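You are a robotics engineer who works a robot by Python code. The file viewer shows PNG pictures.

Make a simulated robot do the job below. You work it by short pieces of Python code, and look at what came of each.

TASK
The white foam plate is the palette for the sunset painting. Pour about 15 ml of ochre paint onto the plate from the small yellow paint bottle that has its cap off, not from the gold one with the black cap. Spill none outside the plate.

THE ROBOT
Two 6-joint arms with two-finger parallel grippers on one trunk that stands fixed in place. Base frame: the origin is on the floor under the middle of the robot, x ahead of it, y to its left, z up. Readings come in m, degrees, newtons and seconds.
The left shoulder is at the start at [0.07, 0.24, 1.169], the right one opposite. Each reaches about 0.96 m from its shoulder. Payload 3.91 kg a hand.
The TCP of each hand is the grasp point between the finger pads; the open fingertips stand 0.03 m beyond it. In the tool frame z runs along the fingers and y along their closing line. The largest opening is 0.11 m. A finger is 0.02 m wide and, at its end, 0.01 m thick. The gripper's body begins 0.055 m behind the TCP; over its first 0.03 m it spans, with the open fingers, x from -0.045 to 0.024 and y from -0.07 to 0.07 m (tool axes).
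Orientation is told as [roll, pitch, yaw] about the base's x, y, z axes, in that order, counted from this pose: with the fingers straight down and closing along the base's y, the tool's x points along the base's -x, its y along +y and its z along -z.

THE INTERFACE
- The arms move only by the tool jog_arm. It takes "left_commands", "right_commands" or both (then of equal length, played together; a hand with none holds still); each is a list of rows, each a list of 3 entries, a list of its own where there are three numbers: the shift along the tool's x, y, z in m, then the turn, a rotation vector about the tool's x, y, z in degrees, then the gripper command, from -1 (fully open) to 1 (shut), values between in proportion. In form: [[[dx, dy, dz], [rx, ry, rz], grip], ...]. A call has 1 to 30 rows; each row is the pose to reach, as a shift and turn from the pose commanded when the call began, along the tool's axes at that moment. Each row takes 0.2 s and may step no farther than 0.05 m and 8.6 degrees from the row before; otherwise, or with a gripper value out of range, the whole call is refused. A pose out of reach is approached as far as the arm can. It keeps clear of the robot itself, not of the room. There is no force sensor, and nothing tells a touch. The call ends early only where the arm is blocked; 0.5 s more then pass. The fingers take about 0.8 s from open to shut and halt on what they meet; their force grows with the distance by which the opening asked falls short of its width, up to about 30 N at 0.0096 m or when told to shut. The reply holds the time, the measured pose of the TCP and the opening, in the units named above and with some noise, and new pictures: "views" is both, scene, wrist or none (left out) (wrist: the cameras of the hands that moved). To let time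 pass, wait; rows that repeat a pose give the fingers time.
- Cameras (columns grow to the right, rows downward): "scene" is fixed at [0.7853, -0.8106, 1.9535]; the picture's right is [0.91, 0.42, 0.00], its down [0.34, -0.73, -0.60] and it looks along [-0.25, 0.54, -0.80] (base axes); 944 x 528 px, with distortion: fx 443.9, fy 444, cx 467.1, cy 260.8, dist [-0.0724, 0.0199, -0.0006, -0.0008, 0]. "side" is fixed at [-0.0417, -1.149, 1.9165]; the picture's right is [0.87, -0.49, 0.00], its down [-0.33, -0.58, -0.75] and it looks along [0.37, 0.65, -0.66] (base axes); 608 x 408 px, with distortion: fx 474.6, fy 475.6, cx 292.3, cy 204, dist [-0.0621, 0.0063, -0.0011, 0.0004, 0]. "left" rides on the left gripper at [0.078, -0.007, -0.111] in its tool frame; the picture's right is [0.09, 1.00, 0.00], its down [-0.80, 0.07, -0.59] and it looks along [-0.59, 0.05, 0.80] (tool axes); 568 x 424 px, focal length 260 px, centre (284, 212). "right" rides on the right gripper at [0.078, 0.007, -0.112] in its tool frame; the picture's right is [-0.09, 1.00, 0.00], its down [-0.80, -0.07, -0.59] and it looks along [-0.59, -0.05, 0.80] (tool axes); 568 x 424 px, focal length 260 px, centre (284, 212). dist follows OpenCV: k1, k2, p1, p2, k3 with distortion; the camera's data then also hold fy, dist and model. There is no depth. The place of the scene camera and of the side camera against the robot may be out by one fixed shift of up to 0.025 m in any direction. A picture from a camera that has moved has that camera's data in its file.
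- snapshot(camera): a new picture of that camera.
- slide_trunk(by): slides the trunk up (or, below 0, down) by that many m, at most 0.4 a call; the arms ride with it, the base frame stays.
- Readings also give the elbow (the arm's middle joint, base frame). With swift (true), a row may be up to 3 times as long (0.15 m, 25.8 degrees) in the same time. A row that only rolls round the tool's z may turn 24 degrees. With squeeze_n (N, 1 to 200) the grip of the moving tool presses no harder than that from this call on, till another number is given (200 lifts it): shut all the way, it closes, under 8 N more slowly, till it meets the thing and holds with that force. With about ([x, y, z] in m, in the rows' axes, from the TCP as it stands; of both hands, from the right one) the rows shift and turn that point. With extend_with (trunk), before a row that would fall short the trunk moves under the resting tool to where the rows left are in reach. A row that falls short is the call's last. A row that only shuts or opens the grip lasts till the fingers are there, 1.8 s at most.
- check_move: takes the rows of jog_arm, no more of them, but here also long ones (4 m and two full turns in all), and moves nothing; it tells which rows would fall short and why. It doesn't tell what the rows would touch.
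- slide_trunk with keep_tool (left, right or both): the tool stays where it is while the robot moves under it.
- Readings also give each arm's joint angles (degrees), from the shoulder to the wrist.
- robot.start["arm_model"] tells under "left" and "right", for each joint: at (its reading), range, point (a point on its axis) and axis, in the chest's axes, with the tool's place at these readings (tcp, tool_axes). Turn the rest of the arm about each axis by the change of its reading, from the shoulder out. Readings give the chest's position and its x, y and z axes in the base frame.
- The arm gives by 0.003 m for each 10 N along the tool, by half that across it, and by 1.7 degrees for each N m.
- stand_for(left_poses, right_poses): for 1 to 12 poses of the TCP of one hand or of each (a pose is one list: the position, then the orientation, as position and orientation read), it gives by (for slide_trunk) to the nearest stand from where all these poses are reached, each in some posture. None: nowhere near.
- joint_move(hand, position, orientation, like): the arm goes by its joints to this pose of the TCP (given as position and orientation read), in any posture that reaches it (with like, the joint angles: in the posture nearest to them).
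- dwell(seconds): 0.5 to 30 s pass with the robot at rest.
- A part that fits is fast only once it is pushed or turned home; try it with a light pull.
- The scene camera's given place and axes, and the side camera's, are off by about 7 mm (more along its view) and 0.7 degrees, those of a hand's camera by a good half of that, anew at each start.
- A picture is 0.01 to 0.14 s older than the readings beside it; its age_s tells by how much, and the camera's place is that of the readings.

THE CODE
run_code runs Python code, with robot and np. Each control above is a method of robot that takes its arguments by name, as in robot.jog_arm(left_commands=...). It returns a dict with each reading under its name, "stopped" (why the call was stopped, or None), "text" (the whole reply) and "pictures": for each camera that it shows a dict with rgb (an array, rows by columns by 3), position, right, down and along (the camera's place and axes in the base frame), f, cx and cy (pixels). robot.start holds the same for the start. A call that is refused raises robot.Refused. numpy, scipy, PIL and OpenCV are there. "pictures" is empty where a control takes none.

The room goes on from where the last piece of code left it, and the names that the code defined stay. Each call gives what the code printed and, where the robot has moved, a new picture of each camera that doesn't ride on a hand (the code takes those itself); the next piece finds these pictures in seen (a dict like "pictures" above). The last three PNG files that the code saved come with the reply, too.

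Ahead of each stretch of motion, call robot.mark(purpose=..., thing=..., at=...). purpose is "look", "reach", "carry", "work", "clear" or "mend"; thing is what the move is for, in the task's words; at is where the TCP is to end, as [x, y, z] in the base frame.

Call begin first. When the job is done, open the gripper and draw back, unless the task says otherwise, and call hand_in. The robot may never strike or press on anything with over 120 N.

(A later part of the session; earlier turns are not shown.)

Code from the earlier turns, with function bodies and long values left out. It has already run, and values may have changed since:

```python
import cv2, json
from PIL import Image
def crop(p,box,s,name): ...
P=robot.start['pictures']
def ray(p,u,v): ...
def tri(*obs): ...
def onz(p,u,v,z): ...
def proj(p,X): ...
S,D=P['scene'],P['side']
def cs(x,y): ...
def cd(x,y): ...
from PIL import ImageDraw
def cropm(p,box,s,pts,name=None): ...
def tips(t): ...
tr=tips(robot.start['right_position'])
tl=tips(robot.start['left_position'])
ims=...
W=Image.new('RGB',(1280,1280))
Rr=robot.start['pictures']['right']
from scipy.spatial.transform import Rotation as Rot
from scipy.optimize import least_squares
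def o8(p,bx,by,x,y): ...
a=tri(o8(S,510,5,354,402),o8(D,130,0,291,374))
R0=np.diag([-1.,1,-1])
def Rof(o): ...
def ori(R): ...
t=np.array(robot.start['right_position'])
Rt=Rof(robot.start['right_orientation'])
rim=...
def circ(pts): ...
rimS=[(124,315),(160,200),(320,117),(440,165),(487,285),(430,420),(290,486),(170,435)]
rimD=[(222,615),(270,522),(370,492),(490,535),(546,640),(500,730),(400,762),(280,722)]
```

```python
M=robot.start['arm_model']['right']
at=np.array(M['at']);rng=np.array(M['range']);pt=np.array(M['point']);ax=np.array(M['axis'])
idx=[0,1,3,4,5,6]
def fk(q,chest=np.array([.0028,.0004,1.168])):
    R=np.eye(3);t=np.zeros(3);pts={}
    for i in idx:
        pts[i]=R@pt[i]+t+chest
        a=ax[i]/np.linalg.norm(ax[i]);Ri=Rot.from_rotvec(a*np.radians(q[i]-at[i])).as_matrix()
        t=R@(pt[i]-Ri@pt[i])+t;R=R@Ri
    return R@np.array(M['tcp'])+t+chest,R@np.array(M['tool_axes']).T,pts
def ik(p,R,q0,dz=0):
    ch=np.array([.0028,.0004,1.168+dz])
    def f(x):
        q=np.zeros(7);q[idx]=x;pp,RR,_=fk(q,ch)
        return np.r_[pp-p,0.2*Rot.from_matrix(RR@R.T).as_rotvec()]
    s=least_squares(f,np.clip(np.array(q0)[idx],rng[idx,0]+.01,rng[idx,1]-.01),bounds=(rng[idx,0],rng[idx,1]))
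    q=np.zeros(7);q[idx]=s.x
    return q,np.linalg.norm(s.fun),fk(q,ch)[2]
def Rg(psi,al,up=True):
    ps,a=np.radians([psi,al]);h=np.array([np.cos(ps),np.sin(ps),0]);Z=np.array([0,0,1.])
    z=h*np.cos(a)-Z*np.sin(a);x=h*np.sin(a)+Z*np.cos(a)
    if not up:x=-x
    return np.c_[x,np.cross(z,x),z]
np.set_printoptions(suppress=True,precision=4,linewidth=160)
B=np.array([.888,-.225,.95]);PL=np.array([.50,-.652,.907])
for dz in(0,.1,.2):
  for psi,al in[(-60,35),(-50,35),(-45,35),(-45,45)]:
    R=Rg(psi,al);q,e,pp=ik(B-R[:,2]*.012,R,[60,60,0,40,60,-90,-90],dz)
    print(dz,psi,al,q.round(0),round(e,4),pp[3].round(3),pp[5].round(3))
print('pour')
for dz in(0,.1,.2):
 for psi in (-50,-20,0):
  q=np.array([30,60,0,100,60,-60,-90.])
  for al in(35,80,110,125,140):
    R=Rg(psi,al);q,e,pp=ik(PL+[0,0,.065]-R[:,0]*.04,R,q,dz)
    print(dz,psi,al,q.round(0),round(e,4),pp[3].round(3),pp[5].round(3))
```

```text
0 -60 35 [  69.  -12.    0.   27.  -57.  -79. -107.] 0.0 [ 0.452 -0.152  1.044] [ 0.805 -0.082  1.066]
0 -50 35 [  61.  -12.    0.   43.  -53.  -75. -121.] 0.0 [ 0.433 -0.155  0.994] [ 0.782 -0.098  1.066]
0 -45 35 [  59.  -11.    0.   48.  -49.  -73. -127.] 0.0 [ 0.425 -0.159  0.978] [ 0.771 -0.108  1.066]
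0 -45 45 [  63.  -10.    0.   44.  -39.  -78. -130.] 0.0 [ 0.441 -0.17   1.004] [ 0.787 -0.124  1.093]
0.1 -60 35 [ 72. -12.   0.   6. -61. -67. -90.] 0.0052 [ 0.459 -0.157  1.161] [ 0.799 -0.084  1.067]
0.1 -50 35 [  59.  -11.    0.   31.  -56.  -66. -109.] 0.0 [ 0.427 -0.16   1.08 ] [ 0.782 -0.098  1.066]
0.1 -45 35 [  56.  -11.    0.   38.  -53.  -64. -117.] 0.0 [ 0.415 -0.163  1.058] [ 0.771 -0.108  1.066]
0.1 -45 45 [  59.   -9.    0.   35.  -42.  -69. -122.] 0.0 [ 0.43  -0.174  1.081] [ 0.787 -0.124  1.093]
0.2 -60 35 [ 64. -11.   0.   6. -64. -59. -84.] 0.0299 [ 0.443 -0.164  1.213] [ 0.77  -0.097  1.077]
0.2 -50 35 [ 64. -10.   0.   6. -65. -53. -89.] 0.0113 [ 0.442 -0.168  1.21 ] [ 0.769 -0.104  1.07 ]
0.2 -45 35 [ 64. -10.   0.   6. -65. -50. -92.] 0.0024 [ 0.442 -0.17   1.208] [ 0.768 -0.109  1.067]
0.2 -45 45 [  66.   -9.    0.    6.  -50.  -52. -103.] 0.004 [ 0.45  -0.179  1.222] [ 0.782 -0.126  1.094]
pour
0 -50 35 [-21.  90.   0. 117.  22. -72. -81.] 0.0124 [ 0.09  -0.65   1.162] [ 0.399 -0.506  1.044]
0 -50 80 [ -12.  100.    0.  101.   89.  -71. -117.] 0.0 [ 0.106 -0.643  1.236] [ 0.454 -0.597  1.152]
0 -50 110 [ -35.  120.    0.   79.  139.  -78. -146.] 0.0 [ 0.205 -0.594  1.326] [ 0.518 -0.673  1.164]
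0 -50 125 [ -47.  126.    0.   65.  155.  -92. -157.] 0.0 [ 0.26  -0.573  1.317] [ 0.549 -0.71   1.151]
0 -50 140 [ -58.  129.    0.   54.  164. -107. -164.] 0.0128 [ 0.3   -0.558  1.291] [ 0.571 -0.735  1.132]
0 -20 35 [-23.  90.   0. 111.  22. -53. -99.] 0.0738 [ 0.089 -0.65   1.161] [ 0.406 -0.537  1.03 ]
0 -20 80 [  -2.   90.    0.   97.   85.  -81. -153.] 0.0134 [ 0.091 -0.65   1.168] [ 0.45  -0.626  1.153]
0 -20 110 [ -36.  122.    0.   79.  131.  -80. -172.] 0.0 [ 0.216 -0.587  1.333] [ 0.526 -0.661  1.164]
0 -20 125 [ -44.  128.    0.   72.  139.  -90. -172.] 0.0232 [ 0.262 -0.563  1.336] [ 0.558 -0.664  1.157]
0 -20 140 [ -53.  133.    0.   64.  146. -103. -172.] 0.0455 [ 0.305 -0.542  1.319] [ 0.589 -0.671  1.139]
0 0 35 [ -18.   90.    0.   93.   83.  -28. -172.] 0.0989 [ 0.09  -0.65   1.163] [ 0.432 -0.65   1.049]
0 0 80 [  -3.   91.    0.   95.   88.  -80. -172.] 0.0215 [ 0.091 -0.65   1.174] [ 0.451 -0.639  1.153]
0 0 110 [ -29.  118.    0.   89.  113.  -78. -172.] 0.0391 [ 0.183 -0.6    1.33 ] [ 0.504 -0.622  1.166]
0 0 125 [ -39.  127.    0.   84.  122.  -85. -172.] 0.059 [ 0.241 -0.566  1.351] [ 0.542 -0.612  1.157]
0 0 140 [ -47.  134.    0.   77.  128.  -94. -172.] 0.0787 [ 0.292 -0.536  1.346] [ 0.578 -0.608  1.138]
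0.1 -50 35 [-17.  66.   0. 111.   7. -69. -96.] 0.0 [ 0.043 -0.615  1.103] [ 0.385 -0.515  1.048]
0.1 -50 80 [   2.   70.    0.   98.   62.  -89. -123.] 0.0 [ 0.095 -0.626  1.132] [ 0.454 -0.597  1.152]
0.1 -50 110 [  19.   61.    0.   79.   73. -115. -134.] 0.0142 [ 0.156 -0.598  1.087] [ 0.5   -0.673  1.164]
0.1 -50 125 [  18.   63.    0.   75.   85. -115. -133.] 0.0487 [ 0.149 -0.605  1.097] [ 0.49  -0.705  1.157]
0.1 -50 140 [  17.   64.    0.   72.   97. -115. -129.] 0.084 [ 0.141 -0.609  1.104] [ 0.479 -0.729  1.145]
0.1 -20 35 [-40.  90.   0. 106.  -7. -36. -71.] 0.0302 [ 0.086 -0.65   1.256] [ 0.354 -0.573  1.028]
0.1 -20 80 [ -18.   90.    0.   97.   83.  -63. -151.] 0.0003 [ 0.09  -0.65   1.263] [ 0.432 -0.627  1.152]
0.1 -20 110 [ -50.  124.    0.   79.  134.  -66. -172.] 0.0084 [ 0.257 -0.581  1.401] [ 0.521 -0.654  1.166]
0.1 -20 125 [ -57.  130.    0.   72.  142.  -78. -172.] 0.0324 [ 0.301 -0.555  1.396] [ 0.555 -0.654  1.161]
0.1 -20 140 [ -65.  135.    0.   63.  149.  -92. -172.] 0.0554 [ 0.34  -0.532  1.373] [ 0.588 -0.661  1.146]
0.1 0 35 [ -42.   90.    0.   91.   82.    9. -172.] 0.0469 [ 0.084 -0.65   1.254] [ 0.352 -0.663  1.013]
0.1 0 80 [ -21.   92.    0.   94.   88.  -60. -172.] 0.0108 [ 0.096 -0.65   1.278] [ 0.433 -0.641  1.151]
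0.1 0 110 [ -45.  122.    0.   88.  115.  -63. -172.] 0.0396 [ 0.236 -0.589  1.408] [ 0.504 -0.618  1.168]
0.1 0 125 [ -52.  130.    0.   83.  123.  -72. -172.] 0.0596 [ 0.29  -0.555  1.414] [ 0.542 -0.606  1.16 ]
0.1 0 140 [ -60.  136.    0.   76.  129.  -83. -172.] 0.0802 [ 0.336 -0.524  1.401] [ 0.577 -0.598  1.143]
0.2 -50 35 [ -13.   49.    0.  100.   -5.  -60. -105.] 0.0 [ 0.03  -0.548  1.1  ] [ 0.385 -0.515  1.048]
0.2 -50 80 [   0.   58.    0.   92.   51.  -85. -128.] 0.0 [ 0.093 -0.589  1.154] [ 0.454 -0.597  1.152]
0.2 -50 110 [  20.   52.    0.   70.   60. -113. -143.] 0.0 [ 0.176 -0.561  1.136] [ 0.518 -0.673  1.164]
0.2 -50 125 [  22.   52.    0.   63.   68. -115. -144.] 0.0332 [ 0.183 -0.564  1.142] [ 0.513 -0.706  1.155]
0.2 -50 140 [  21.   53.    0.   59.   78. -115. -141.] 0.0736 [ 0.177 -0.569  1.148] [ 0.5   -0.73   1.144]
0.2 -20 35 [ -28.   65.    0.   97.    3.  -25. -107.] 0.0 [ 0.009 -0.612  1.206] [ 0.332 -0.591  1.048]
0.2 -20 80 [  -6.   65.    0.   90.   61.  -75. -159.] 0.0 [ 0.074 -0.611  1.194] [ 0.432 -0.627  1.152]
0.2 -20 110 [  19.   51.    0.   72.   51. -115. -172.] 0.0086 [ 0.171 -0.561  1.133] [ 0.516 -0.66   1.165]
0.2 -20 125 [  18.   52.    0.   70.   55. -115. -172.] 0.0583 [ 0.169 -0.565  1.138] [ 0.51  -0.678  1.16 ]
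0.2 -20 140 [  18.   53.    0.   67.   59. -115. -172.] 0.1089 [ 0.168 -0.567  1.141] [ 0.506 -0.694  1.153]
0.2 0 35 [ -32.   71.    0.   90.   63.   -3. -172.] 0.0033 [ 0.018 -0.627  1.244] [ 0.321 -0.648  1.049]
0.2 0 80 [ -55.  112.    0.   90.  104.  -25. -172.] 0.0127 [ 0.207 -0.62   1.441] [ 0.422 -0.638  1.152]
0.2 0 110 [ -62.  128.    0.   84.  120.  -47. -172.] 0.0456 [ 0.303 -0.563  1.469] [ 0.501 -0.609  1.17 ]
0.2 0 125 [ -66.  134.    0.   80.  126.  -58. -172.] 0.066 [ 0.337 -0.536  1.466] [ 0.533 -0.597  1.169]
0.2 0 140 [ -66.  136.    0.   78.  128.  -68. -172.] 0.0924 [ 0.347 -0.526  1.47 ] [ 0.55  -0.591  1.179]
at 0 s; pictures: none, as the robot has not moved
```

```python
OFF=np.array([.016,-.010,-.003])
crop(D,(270,30,390,190),6,'a.png')
print('pack bottom',onz(S,528.5,265,.905)+OFF,onz(S,626,290.5,.905)+OFF)
for z in(1.25,1.26,1.27): print(z,onz(S,545.5,171,z)+OFF,onz(S,672.5,200,z)+OFF)
for z in(1.0,1.02,1.04): print('glass top',z,onz(S,504.5,228,z)+OFF)
Z=np.array([0,0,1.])
def Rpour(psi,al,phi,th):
    a=np.radians(psi+phi);s=np.array([np.cos(a),np.sin(a),0]);k=np.cross(Z,s)
    return Rot.from_rotvec(k*np.radians(th)).as_matrix()@Rg(psi,al),s
al=40
for dz in(.1,.15):
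  R=Rg(-48,al);q,e,pp=ik(B-R[:,2]*.02,R,[60,0,0,40,-50,-70,-110],dz);print('grasp',dz,q.round(0),round(e,4),pp[3].round(3),pp[5].round(3))
  for psi in(-60,-45,-30,-15):
    for phi in(-70,-45,45,70):
      q=np.array([-10,50,0,100,0,-60,-100.]);out=[]
      for th in (0,40,70,90,110):
        R,s=Rpour(psi,al,phi,th);Rb=R@Rg(psi,al).T
        h=np.array([np.cos(np.radians(psi)),np.sin(np.radians(psi)),0])
        p=PL+[0,0,.07+.06*max(0,1-th/70)]-Rb@(Z*.04+h*.015)
        q,e,pp=ik(p,R,q,dz)
        if th in(0,90,110):out.append(f"{q[idx].round(0)} {e:.3f} w{pp[5].round(2)}")
      print(dz,psi,phi,' | '.join(out))
```

```text
pack bottom [ 0.6451 -0.0518  0.902 ] [ 0.9279 -0.0201  0.902 ]
1.25 [ 0.6398 -0.0317  1.247 ] [0.9298 0.0006 1.247 ]
1.26 [ 0.6421 -0.0429  1.257 ] [ 0.928  -0.0111  1.257 ]
1.27 [ 0.6444 -0.0541  1.267 ] [ 0.9261 -0.0228  1.267 ]
glass top 1.0 [ 0.5528 -0.0276  0.997 ]
glass top 1.02 [ 0.558  -0.0443  1.017 ]
glass top 1.04 [ 0.5632 -0.0609  1.037 ]
grasp 0.1 [  58.  -11.    0.   36.  -49.  -69. -116.] 0.0 [ 0.425 -0.163  1.075] [ 0.78  -0.105  1.085]
0.1 -60 -70 [ -6.  67. 112.  18. -84. -99.] 0.000 w[ 0.42 -0.51  1.12] | [-44.  90.  99. -78. -32.  88.] 0.024 w[ 0.34 -0.61  1.01] | [-47.  90.  97. -89. -47. 112.] 0.010 w[ 0.33 -0.63  0.99]
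0.1 -60 -45 [ -6.  67. 112.  18. -84. -99.] 0.000 w[ 0.42 -0.51  1.12] | [ -28.   88.   83.  164.  -41. -152.] 0.025 w[ 0.39 -0.72  1.08] | [ -17.   77.   75.  164.  -56. -146.] 0.021 w[ 0.38 -0.75  1.05]
0.1 -60 45 [ -6.  67. 112.  18. -84. -99.] 0.000 w[ 0.42 -0.51  1.12] | [   3.   68.   98.   48. -115. -152.] 0.137 w[ 0.46 -0.59  1.15] | [ -11.   86.  103.   68. -115. -152.] 0.187 w[ 0.44 -0.59  1.18]
0.1 -60 70 [ -6.  67. 112.  18. -84. -99.] 0.000 w[ 0.42 -0.51  1.12] | [  13.   37.   88.  -36. -115. -172.] 0.096 w[ 0.52 -0.51  1.01] | [  59.   25.    2.  -72. -115. -172.] 0.120 w[ 0.68 -0.57  0.92]
0.1 -45 -70 [-25.  90. 112.  24. -62. -84.] 0.010 w[ 0.4  -0.53  1.12] | [-44.  90.  90.  58.  36. -53.] 0.027 w[ 0.34 -0.67  1.  ] | [-47.  90.  89.  63.  51. -43.] 0.009 w[ 0.33 -0.68  0.99]
0.1 -45 -45 [-25.  90. 112.  24. -62. -84.] 0.010 w[ 0.4  -0.53  1.12] | [ -29.   90.   79.  164.  -54. -160.] 0.006 w[ 0.39 -0.74  1.09] | [ -12.   75.   71.  157.  -71. -146.] 0.000 w[ 0.39 -0.77  1.06]
0.1 -45 45 [-25.  90. 112.  24. -62. -84.] 0.010 w[ 0.4  -0.53  1.12] | [ -66.  143.   80.  111.  -80. -148.] 0.001 w[ 0.58 -0.54  1.09] | [ -66.  144.   79.  110.  -90. -160.] 0.035 w[ 0.59 -0.53  1.1 ]
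0.1 -45 70 [-25.  90. 112.  24. -62. -84.] 0.010 w[ 0.4  -0.53  1.12] | [ -66.  142.   96.   72.  -82. -120.] 0.012 w[ 0.5  -0.48  1.05] | [ -66.  142.   97.   71.  -91. -134.] 0.036 w[ 0.51 -0.48  1.05]
0.1 -30 -70 [-26.  90. 110.  24. -52. -94.] 0.037 w[ 0.4  -0.55  1.11] | [ -18.   75.   78.  163.  -48. -172.] 0.043 w[ 0.38 -0.73  1.03] | [  -8.   66.   69.  164.  -63. -168.] 0.047 w[ 0.38 -0.75  1.  ]
0.1 -30 -45 [-26.  90. 110.  24. -52. -94.] 0.037 w[ 0.4  -0.55  1.11] | [  -5.   74.   72.  135.  -78. -152.] 0.000 w[ 0.41 -0.76  1.09] | [   7.   65.   60.  137.  -96. -142.] 0.000 w[ 0.42 -0.79  1.06]
0.1 -30 45 [-26.  90. 110.  24. -52. -94.] 0.037 w[ 0.4  -0.55  1.11] | [ -63.  141.   88.   96.  -75. -148.] 0.000 w[ 0.55 -0.52  1.09] | [ -66.  144.   85.   97.  -86. -159.] 0.020 w[ 0.57 -0.51  1.08]
0.1 -30 70 [-26.  90. 110.  24. -52. -94.] 0.037 w[ 0.4  -0.55  1.11] | [ -66.  137.  101.   54.  -83. -119.] 0.000 w[ 0.47 -0.48  1.03] | [ -66.  138.  102.   53.  -93. -133.] 0.025 w[ 0.47 -0.48  1.03]
0.1 -15 -70 [ -26.   90.  105.   31.  -38. -110.] 0.060 w[ 0.41 -0.58  1.1 ] | [ -11.   72.   71.  155.  -66. -172.] 0.029 w[ 0.39 -0.76  1.04] | [  -8.   67.   66.  164.  -76. -169.] 0.016 w[ 0.38 -0.77  1.  ]
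0.1 -15 -45 [ -26.   90.  105.   31.  -38. -110.] 0.060 w[ 0.41 -0.58  1.1 ] | [  11.   65.   63.  119. -102. -156.] 0.000 w[ 0.44 -0.78  1.09] | [  20.   60.   51.  124. -115. -145.] 0.007 w[ 0.45 -0.81  1.06]
0.1 -15 45 [ -26.   90.  105.   31.  -38. -110.] 0.060 w[ 0.41 -0.58  1.1 ] | [ -59.  137.   95.   79.  -72. -148.] 0.000 w[ 0.51 -0.51  1.09] | [ -66.  143.   90.   83.  -83. -158.] 0.006 w[ 0.54 -0.5   1.06]
0.1 -15 70 [ -26.   90.  105.   31.  -38. -110.] 0.060 w[ 0.41 -0.58  1.1 ] | [ -63.  129.  106.   32.  -84. -122.] 0.000 w[ 0.42 -0.5   1.03] | [ -66.  132.  105.   32.  -94. -134.] 0.014 w[ 0.43 -0.49  1.02]
grasp 0.15 [  59.  -10.    0.   26.  -52.  -63. -109.] 0.0 [ 0.428 -0.166  1.129] [ 0.78  -0.105  1.085]
0.15 -60 -70 [  -6.   60.  108.   10.  -81. -102.] 0.000 w[ 0.42 -0.51  1.12] | [-36.  78.  97. -88. -20.  87.] 0.000 w[ 0.33 -0.62  1.03] | [ -31.   70.   93. -114.  -29.  120.] 0.000 w[ 0.32 -0.63  1.  ]
0.15 -60 -45 [  -6.   60.  108.   10.  -81. -102.] 0.000 w[ 0.42 -0.51  1.12] | [ -31.   85.   84.  164.  -35. -156.] 0.003 w[ 0.37 -0.7   1.09] | [ -19.   73.   75.  164.  -53. -150.] 0.003 w[ 0.36 -0.74  1.05]
0.15 -60 45 [  -6.   60.  108.   10.  -81. -102.] 0.000 w[ 0.42 -0.51  1.12] | [  64.   30.    2.  -33. -115. -172.] 0.081 w[ 0.68 -0.62  1.04] | [  63.   28.    2.  -39. -115. -172.] 0.092 w[ 0.68 -0.61  1.02]
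0.15 -60 70 [  -6.   60.  108.   10.  -81. -102.] 0.000 w[ 0.42 -0.51  1.12] | [  17.   31.   77.  -44. -115. -172.] 0.076 w[ 0.55 -0.5   1.01] | [  55.   24.    2.  -71. -113. -172.] 0.099 w[ 0.66 -0.55  0.93]
0.15 -45 -70 [-21.  76. 110.  18. -61. -94.] 0.000 w[ 0.39 -0.54  1.12] | [-39.  81.  90.  45.  27. -48.] 0.000 w[ 0.33 -0.66  1.03] | [-30.  71.  85.  31.  38. -27.] 0.000 w[ 0.32 -0.68  1.  ]
0.15 -45 -45 [-21.  76. 110.  18. -61. -94.] 0.000 w[ 0.39 -0.54  1.12] | [ -16.   75.   77.  141.  -58. -150.] 0.000 w[ 0.39 -0.73  1.09] | [  -6.   66.   66.  147.  -75. -145.] 0.000 w[ 0.39 -0.77  1.06]
0.15 -45 45 [-21.  76. 110.  18. -61. -94.] 0.000 w[ 0.39 -0.54  1.12] | [   9.   49.   91.    9. -115. -172.] 0.102 w[ 0.49 -0.56  1.11] | [   0.   60.   98.   25. -115. -172.] 0.167 w[ 0.45 -0.57  1.13]
0.15 -45 70 [-21.  76. 110.  18. -61. -94.] 0.000 w[ 0.39 -0.54  1.12] | [   3.   40.   94.  -31. -105. -172.] 0.084 w[ 0.47 -0.5   1.03] | [  21.   26.   56.  -74. -103. -172.] 0.127 w[ 0.56 -0.51  0.9 ]
0.15 -30 -70 [-34.  90. 107.  14. -44. -84.] 0.017 w[ 0.38 -0.56  1.11] | [-30.  76.  82.   4.  41. -18.] 0.000 w[ 0.34 -0.71  1.03] | [-22.  68.  76.   4.  53.  -5.] 0.000 w[ 0.33 -0.72  1.  ]
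0.15 -30 -45 [-34.  90. 107.  14. -44. -84.] 0.017 w[ 0.38 -0.56  1.11] | [  -1.   67.   68.  127.  -81. -153.] 0.000 w[ 0.41 -0.76  1.09] | [  10.   60.   54.  131.  -99. -146.] 0.000 w[ 0.42 -0.79  1.06]
0.15 -30 45 [-34.  90. 107.  14. -44. -84.] 0.017 w[ 0.38 -0.56  1.11] | [ -66.  140.   88.   94.  -69. -145.] 0.019 w[ 0.54 -0.52  1.11] | [ -66.  142.   88.   95.  -80. -156.] 0.051 w[ 0.55 -0.51  1.12]
0.15 -30 70 [-34.  90. 107.  14. -44. -84.] 0.017 w[ 0.38 -0.56  1.11] | [ -66.  134.  102.   50.  -78. -118.] 0.035 w[ 0.45 -0.49  1.08] | [ -66.  136.  103.   50.  -87. -132.] 0.059 w[ 0.45 -0.48  1.08]
0.15 -15 -70 [-36.  90. 102.  13. -28. -94.] 0.037 w[ 0.38 -0.59  1.1 ] | [-16.  69.  71. -21.  62.  -4.] 0.000 w[ 0.36 -0.75  1.03] | [ -9.  63.  64. -16.  74.   7.] 0.000 w[ 0.36 -0.76  1.  ]
0.15 -15 -45 [-36.  90. 102.  13. -28. -94.] 0.037 w[ 0.38 -0.59  1.1 ] | [  12.   61.   58.  114. -103. -161.] 0.000 w[ 0.44 -0.78  1.09] | [  21.   56.   45.  118. -115. -151.] 0.011 w[ 0.45 -0.8   1.06]
0.15 -15 45 [-36.  90. 102.  13. -28. -94.] 0.037 w[ 0.38 -0.59  1.1 ] | [ -66.  139.   92.   79.  -67. -145.] 0.007 w[ 0.51 -0.51  1.1 ] | [ -66.  141.   93.   80.  -77. -155.] 0.038 w[ 0.52 -0.5   1.1 ]
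0.15 -15 70 [-36.  90. 102.  13. -28. -94.] 0.037 w[ 0.38 -0.59  1.1 ] | [ -66.  128.  105.   30.  -78. -120.] 0.025 w[ 0.41 -0.51  1.06] | [ -66.  129.  106.   29.  -88. -134.] 0.049 w[ 0.41 -0.5   1.06]
at 0 s; pictures: a.png
```

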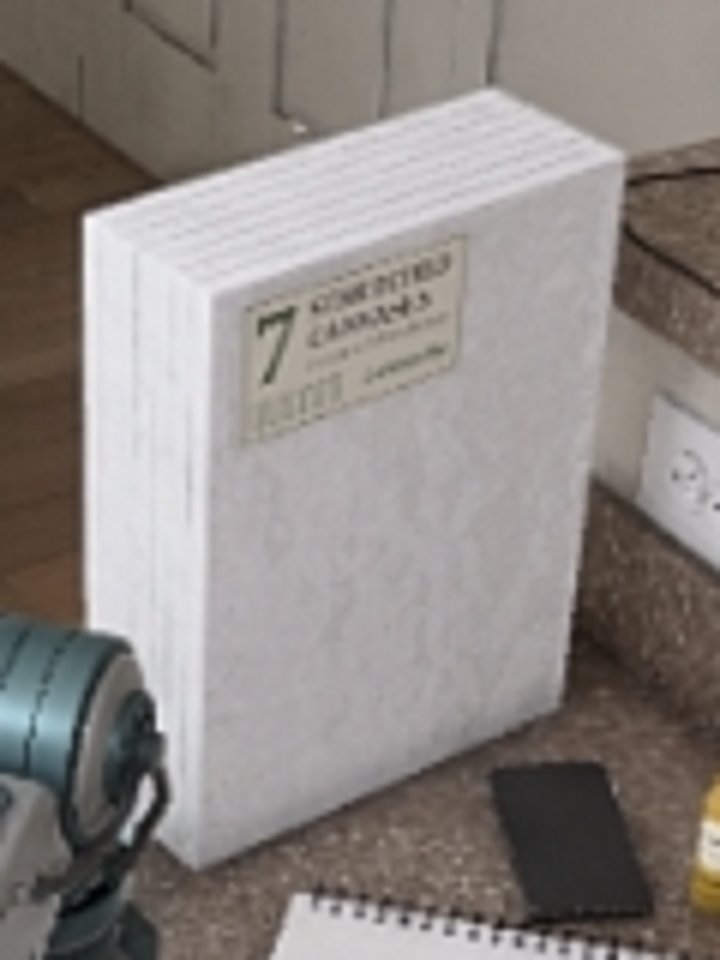

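```python
R1=Rg(-42,45);p1=np.array([.835,-.235,1.08])
q1,e,pp=ik(p1,R1,[50,0,0,50,-40,-70,-120],.15);print(q1.round(1),e,ori(R1))
q0=np.array(robot.start['right_joint angles'])
for f in np.linspace(0,1,11):
    q=q0+(q1-q0)*f;p,R,pp=fk(q,np.array([.0028,.0004,1.318]))
    print(round(f,1),p.round(3),'wr',pp[5].round(3),'el',pp[3].round(3),'cam',(p+R@[.078,0,-.112]).round(3))
R2=Rg(-42,45);h=np.array([np.cos(np.radians(-42)),np.sin(np.radians(-42)),0])
for z in(.95,1.04): 
    q,e,pp=ik(np.r_[(B-h*.016)[:2],z],R2,q1,.15);print(q.round(0),e,pp[3],pp[5])
print(robot.stand_for(right_poses=[list(np.r_[(B-h*.016)[:2],.95])+list(ori(R2)), list(p1)+list(ori(R1))])['text'])
```

```text
[  51.5   -9.2    0.    62.7  -37.6  -81.5 -138.1] 4.4901149590481005e-11 [  0.  45. 138.]
0.0 [ 0.331 -0.448  1.316] wr [ 0.331 -0.448  1.506] el [ 0.065 -0.647  1.367] cam [ 0.253 -0.448  1.428]
0.1 [ 0.408 -0.475  1.307] wr [ 0.364 -0.483  1.492] el [ 0.105 -0.649  1.304] cam [ 0.308 -0.495  1.398]
0.2 [ 0.48  -0.501  1.295] wr [ 0.403 -0.511  1.468] el [ 0.149 -0.636  1.245] cam [ 0.369 -0.535  1.366]
0.3 [ 0.548 -0.523  1.275] wr [ 0.447 -0.528  1.436] el [ 0.194 -0.61   1.192] cam [ 0.432 -0.565  1.333]
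0.4 [ 0.61  -0.535  1.245] wr [ 0.496 -0.531  1.397] el [ 0.24  -0.572  1.146] cam [ 0.495 -0.583  1.3  ]
0.5 [ 0.667 -0.532  1.208] wr [ 0.548 -0.515  1.355] el [ 0.284 -0.522  1.11 ] cam [ 0.556 -0.583  1.269]
0.6 [ 0.717 -0.511  1.167] wr [ 0.6   -0.479  1.313] el [ 0.323 -0.463  1.084] cam [ 0.616 -0.562  1.242]
0.7 [ 0.76  -0.469  1.128] wr [ 0.65  -0.423  1.276] el [ 0.356 -0.396  1.068] cam [ 0.674 -0.517  1.223]
0.8 [ 0.795 -0.408  1.098] wr [ 0.691 -0.347  1.245] el [ 0.381 -0.324  1.063] cam [ 0.731 -0.444  1.213]
0.9 [ 0.82  -0.329  1.081] wr [ 0.721 -0.253  1.224] el [ 0.396 -0.25   1.068] cam [ 0.781 -0.345  1.21 ]
1.0 [ 0.835 -0.235  1.08 ] wr [ 0.735 -0.145  1.214] el [ 0.401 -0.174  1.083] cam [ 0.817 -0.219  1.214]
[  57.   -9.    0.   32.  -43.  -62. -120.] 2.2674971624820167e-11 [ 0.4204 -0.1748  1.1133] [ 0.7763 -0.1244  1.0844]
[  58.  -10.    0.   44.  -39.  -72. -129.] 2.715706940121219e-11 [ 0.423  -0.1705  1.1191] [ 0.7763 -0.1244  1.1744]
by: 0.0
at 0 s; pictures: scene, side
```

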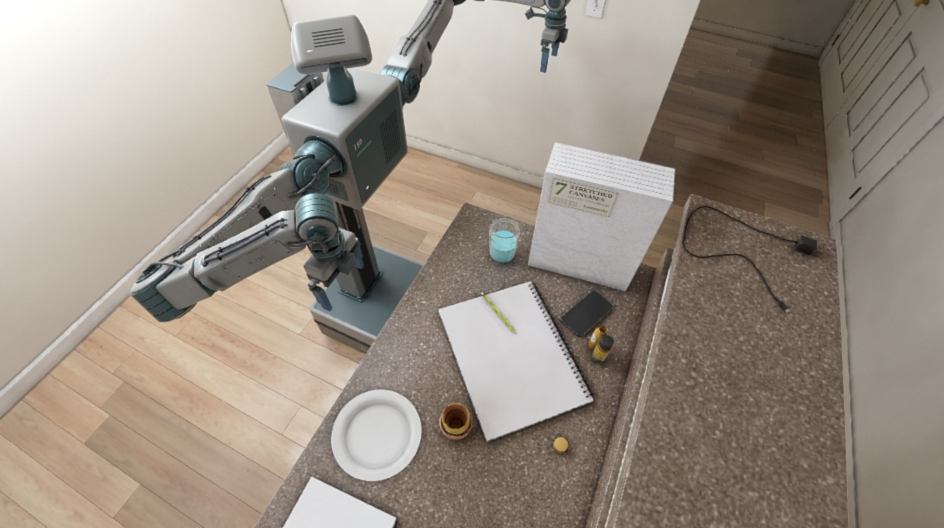

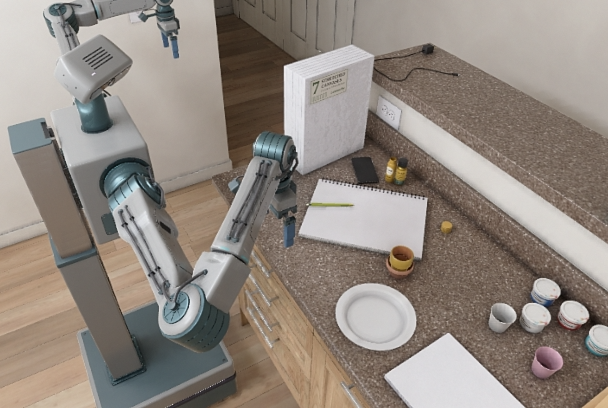

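```python
def snap(c,n=1):
    ps=[robot.snapshot(camera=c)['pictures'][c] for _ in range(n)]
    p=dict(ps[-1]);p['rgb']=np.mean([x['rgb'] for x in ps],0).round().astype(np.uint8)
    for k in('position','right','down','along'): p[k]=np.mean([x[k] for x in ps],0)
    return p
S0=snap('scene',4);D0=snap('side',4)
robot.mark(purpose='reach',thing='small yellow paint bottle with its cap off',at=list(map(float,p1)))
r=robot.slide_trunk(by=0.15)
r=robot.joint_move(hand='right',position=list(map(float,p1)),orientation=[0,45,138],like=list(map(float,q1)))
print(r['text'])
H1=snap('right',3);r1=r
Image.fromarray(H1['rgb']).resize((1136,848),Image.BICUBIC).save('a.png')
```

```text
time_s: 7.9
left_position: [0.4409, 0.62, 1.3132]
left_orientation: [0.0, 0.1, 0.0]
left_finger_gap: 0.1099
left_joint angles: [4.8, 112.3, 0.0, 93.4, 112.5, -93.4, 3.1]
left_elbow: [0.078, 0.6189, 1.475]
right_position: [0.8354, -0.2347, 1.0796]
right_orientation: [-0.2, 45.1, 137.8]
right_finger_gap: 0.1099
right_joint angles: [51.2, -9.1, 0.0, 63.7, -37.5, -81.7, -138.2]
right_elbow: [0.3979, -0.1755, 1.0818]
trunk travel left (down, up): [-0.814, 0.126]
chest position: [0.0047, 0.0025, 1.3188]
chest axes: [[1.0, 0.0, -0.0029], [0.0, 1.0, -0.0018], [0.0029, 0.0018, 1.0]]
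at 8 s; pictures: scene, side, a.png
```

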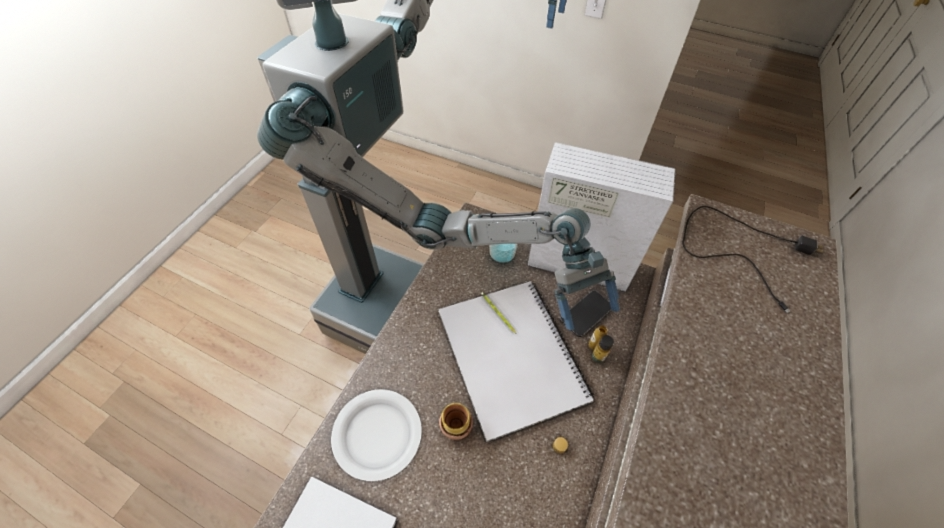

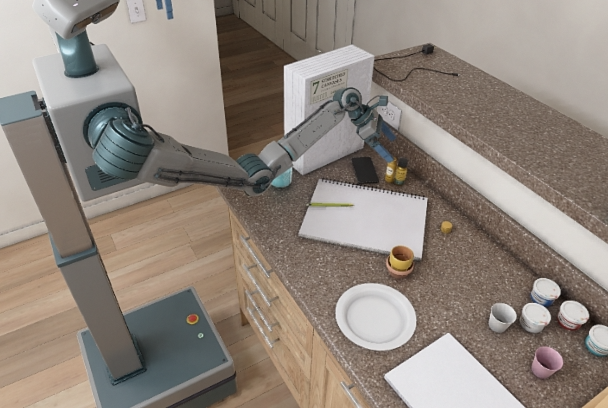

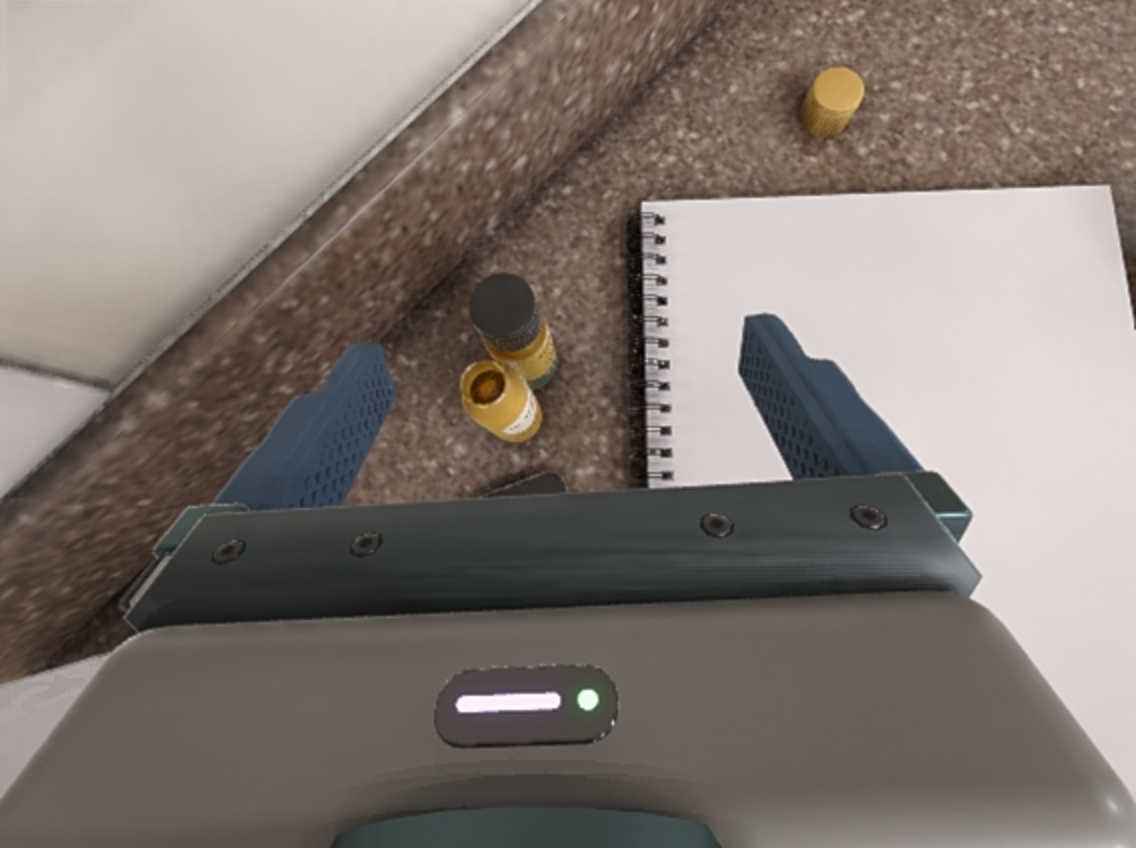

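```python
crop(H1,(215,130,295,230),10,'a.png')
S1=snap('scene',4);D1=snap('side',4)
def tips2(r,gap):
    t=np.array(r['right_position']);R=Rof(r['right_orientation'])
    return [t+R@[dx,sy*dy,0.03] for dx in(-.01,.01) for sy in(-1,1) for dy in (gap/2,gap/2+.01)]
tp=np.array(tips2(r1,.11))-OFF
W=Image.new('RGB',(1440,720));W.paste(cropm(S1,(550,280,630,360),9,tp),(0,0));W.paste(cropm(D1,(350,115,430,195),9,tp),(720,0));W.save('b.png')
```

```text
at 8 s; pictures: a.png, b.png
```

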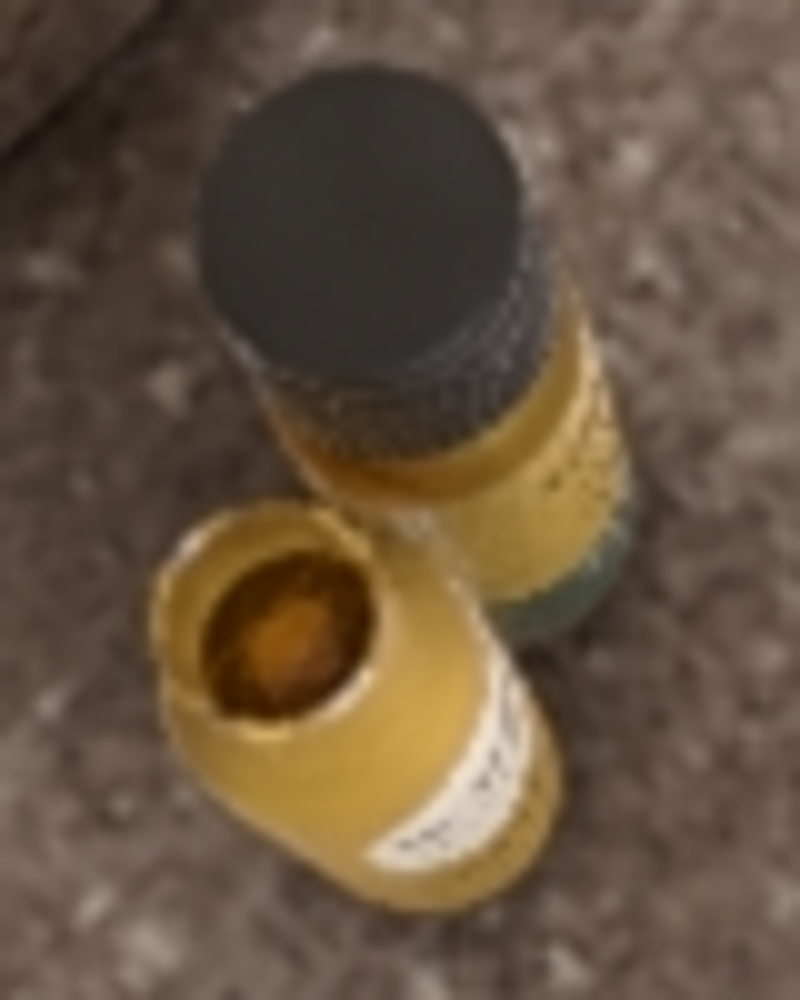

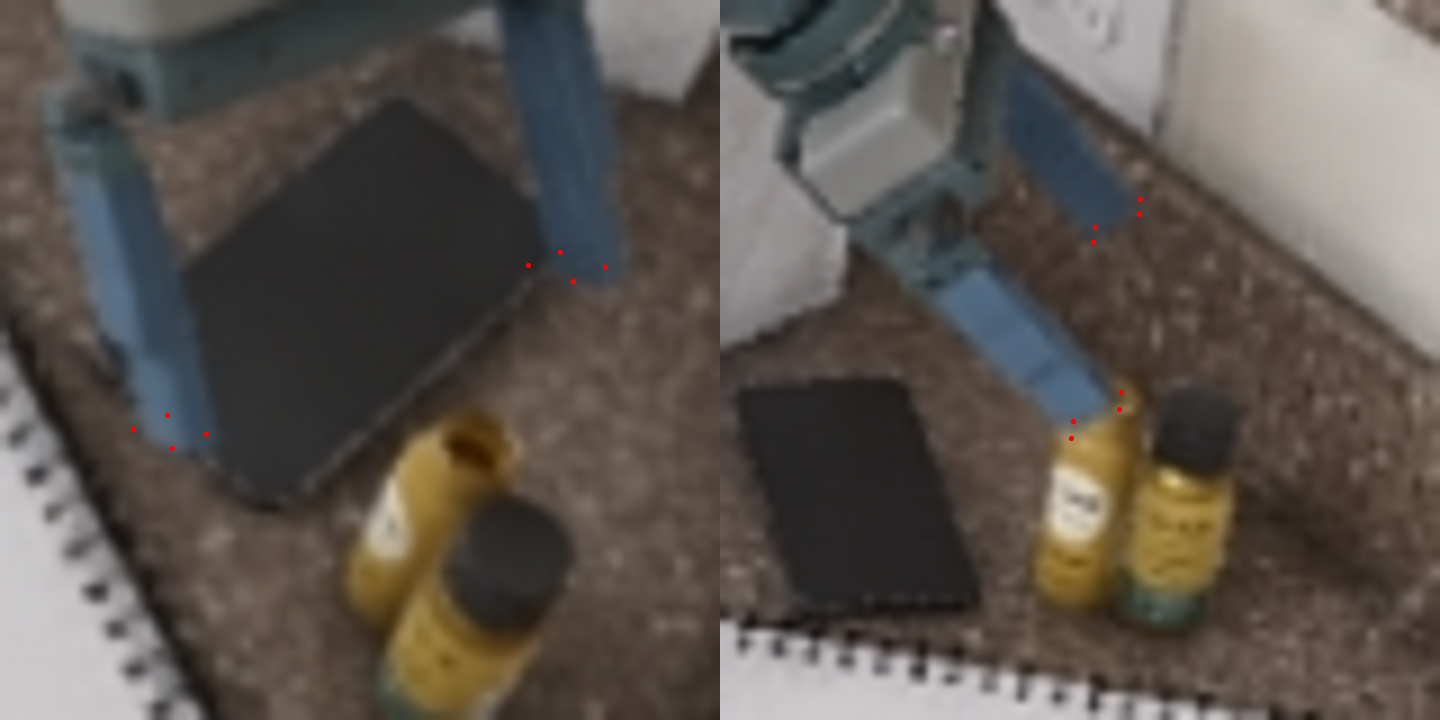

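```python
def adj(p,x,hand=False):
    q=dict(p);Rc=np.c_[p['right'],p['down'],p['along']]
    U,_,Vt=np.linalg.svd(Rc);Rc=U@Vt
    q['position']=np.array(p['position'])+(Rc@x[:3] if hand else x[:3])
    Rn=Rc@Rot.from_rotvec(x[3:6]).as_matrix();q['right'],q['down'],q['along']=Rn.T
    return q
def c_(bx,by,s,x,y): return (bx+x/s-.5,by+y/s-.5)
t1=np.array(r1['right_position']);Rt1=Rof(r1['right_orientation'])
known=[('S',[.333,-.5084,1.135],c_(295,235,8,268,592),1.),('D',[.333,-.5084,1.135],c_(250,180,8,315,525),1.),
('S',[.4401,.5595,1.133],c_(510,5,8,265,532),1.),('D',[.4401,.5595,1.133],c_(130,0,8,372,462),1.),
('S',[.4401,.6795,1.133],c_(510,5,8,354,402),1.),('D',[.4401,.6795,1.133],c_(130,0,8,291,374),1.),
('S',t1+Rt1@[0,.06,.03],c_(550,280,9,182,440),.6),('S',t1+Rt1@[0,-.06,.03],c_(550,280,9,584,272),.6),
('D',t1+Rt1@[0,.06,.03],c_(350,115,9,365,412),.6),('D',t1+Rt1@[0,-.06,.03],c_(350,115,9,392,217),.6)]
for (sx,sy),uv in {(1,-1):(189.2,171.5),(-1,-1):(197.5,197.5),(1,1):(372.2,157.5),(-1,1):(368.7,185.3)}.items():
    known.append(('H0',t+Rt@np.array([.01*sx,.055*sy,.03]),uv,1.))
feat={'mouth':[('S',cs(475,442)[1:]),('D',cd(391,261)[1:]),('H1',c_(215,130,10,267,620))],
'black':[('S',cs(517,545)[1:]),('D',cd(484,272)[1:]),('H1',c_(215,130,10,362,222))],
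'cap':[('S',c_(300,360,4,1044,336)),('D',c_(280,160,4,667,261)),('H1',c_(0,0,2,839,89))],
'pad1':[('S',c_(300,360,4,1174,160)),('D',c_(280,160,4,591,152)),('H1',c_(0,0,2,642,202))],
'pad2':[('S',c_(300,360,4,747,323)),('D',c_(280,160,4,567,392)),('H1',c_(0,0,2,1110,185))],
'pad3':[('S',c_(420,120,4,76,760)),('D',c_(280,160,4,77,295))],
'pad4':[('S',c_(420,120,4,444,646)),('D',c_(280,160,4,157,76))],
'can':[('S',c_(300,360,4,48,467)),('D',c_(280,160,4,419,862))],
'can2':[('S',c_(300,360,4,385,631)),('D',c_(280,160,4,674,692)),('H0',(77.5,174.5))],
}
feat['can2']=feat['can2'][:2]; feat['can'].append(('H0',(77.3,174.3)))
HC={'H0':Rr,'H1':H1}
def cams(x):
    c={'S':adj(S,np.r_[x[0:3]+x[18:21],x[3:6]]),'D':adj(D,np.r_[x[6:9]+x[18:21],x[9:12]])}
    for k,v in HC.items(): c[k]=adj(v,x[12:18],True)
    return c
def res(x,verbose=False):
    c=cams(x);o=[x[0:3]/.006,x[3:6]/.009,x[6:9]/.006,x[9:12]/.009,x[12:15]/.003,x[15:18]/.006,x[18:21]/.015]
    for k,X,uv,s in known:
        e=(proj(c[k],np.array(X))[0]-uv);o.append(e/s)
        if verbose:print(k,e.round(1))
    for i,(n,ob) in enumerate(feat.items()):
        X=x[25+3*i:28+3*i];es=[(proj(c[k],X)[0]-uv) for k,uv in ob];o+=[e/.6 for e in es]
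        if verbose:print(n,X.round(4),np.round(es,1).tolist())
    for k,pts in(('H0',[c_(80,130,6,*p) for p in rim]),('S',[c_(300,360,4,*p) for p in rimS]),('D',[c_(280,160,4,*p) for p in rimD])):
        for uv in pts:
            oo,d=ray(c[k],*uv);X=oo+d*(x[23]-oo[2])/d[2];o.append([(np.linalg.norm(X[:2]-x[21:23])-x[24])/.0015])
    return np.concatenate(o)
def solve():
    global X_,C
    c=cams(np.zeros(25))
    x0=np.r_[np.zeros(21),.5,-.65,.92,.1,np.concatenate([tri(*[(c[k],*uv) for k,uv in ob])[0] for ob in feat.values()])]
    s=least_squares(res,x0,x_scale=.01,loss='soft_l1',f_scale=2);X_=s.x;C=cams(X_);res(X_,True);print('plate',X_[21:25],'hand',X_[12:18],'shift',X_[18:21],s.cost)
solve()
```

```text
S [-0.9 -1.5]
D [-0.2 -0.7]
S [-0.2 -0.1]
D [-0.3  0.4]
S [-0.4 -0. ]
D [-0.1  0.3]
S [ 0.2 -0.2]
S [0.3 0.1]
D [0.9 0.1]
D [0.1 0. ]
H0 [ 0.1 -0.7]
H0 [0.9 0.6]
H0 [-0.2 -0.5]
H0 [-0.4  1. ]
mouth [ 0.8838 -0.2257  0.9968] [[0.0, 0.1], [-0.2, -0.1], [0.0, -0.0]]
black [ 0.9005 -0.2556  1.0046] [[-0.2, 0.1], [-0.3, -0.0], [-0.1, -0.1]]
cap [ 0.8813 -0.4999  0.9283] [[-0.2, 0.1], [0.3, -0.3], [-0.0, 0.1]]
pad1 [ 0.92   -0.3713  0.9225] [[-0.1, 0.2], [-0.3, -0.1], [-0.1, -0.1]]
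pad2 [ 0.7303 -0.5593  0.9207] [[0.3, -0.0], [-0.3, 0.3], [0.0, -0.1]]
pad3 [ 0.4813 -0.3065  0.9212] [[0.0, -0.1], [0.0, 0.0]]
pad4 [ 0.6699 -0.1175  0.9213] [[0.0, -0.1], [0.1, 0.1]]
can [ 0.4231 -0.7867  0.9096] [[1.8, -0.2], [-0.8, 0.8], [-0.5, 0.4]]
can2 [ 0.6252 -0.7788  0.9196] [[-0.0, 0.1], [-0.2, -0.1]]
plate [ 0.5005 -0.6507  0.9273  0.1004] hand [ 0.0018  0.0001 -0.001   0.0029 -0.0027 -0.0044] shift [ 0.0101 -0.0025 -0.0103] 18.86460834249349
at 8 s; pictures: none, as the robot has not moved
```

```python
cmd=[p1.copy(),R1.copy()]
def gval(gap): return float(np.clip(1-2*gap/.11,-1,1))
def rows_for(poses):
    p0,R0_=cmd
    return [[(R0_.T@(p-p0)).round(5).tolist(),np.degrees(Rot.from_matrix(R0_.T@R).as_rotvec()).round(3).tolist(),float(g)] for p,R,g in poses]
def go(poses,**kw):
    r=robot.jog_arm(right_commands=rows_for(poses),**kw)
    cmd[0],cmd[1]=poses[-1][0].copy(),poses[-1][1].copy()
    e=np.array(r['right_position'])-cmd[0];er=np.degrees(Rot.from_matrix(Rof(r['right_orientation'])@cmd[1].T).as_rotvec())
    print('t',r['time_s'],'stopped',r['stopped'],'pos',r['right_position'],'err',e.round(4),er.round(2),'gap',r['right_finger_gap'],'q',r['right_joint angles'],'chest',r['chest position'][2])
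    return r
def slerp(Ra,Rb,f): return Ra@Rot.from_rotvec(Rot.from_matrix(Ra.T@Rb).as_rotvec()*f).as_matrix()
def sm(f): return f*f*(3-2*f)
def line(pb,Rb,ga,gb,n):
    pa,Ra=cmd
    return [(pa+(pb-pa)*sm(f),slerp(Ra,Rb,sm(f)),ga+(gb-ga)*f) for f in np.arange(1,n+1)/n]
def hv(psi): return np.array([np.cos(np.radians(psi)),np.sin(np.radians(psi)),0])
PSI=-46;RG=Rg(PSI,45)
mouth=np.array([.8838,-.2257,.997])
p2=np.r_[(mouth-hv(PSI)*.017)[:2],1.04]
robot.mark(purpose='reach',thing='small yellow paint bottle with its cap off',at=p2.round(4).tolist())
r2=go(line(p2,RG,-1,gval(.062),5))
H2=snap('right',4)
Image.fromarray(H2['rgb']).resize((1136,848),Image.BICUBIC).save('a.png')
crop(H2,(240,110,330,230),9,'b.png')
```

```text
t 9.4 stopped None pos [0.8717, -0.2131, 1.0398] err [-0.0003  0.0004 -0.0002] [-0.24 -0.04  0.46] gap 0.0619 q [57.5, -10.2, 0.0, 44.4, -41.7, -74.5, -125.8] chest 1.3188
at 9 s; pictures: scene, side, a.png, b.png
```

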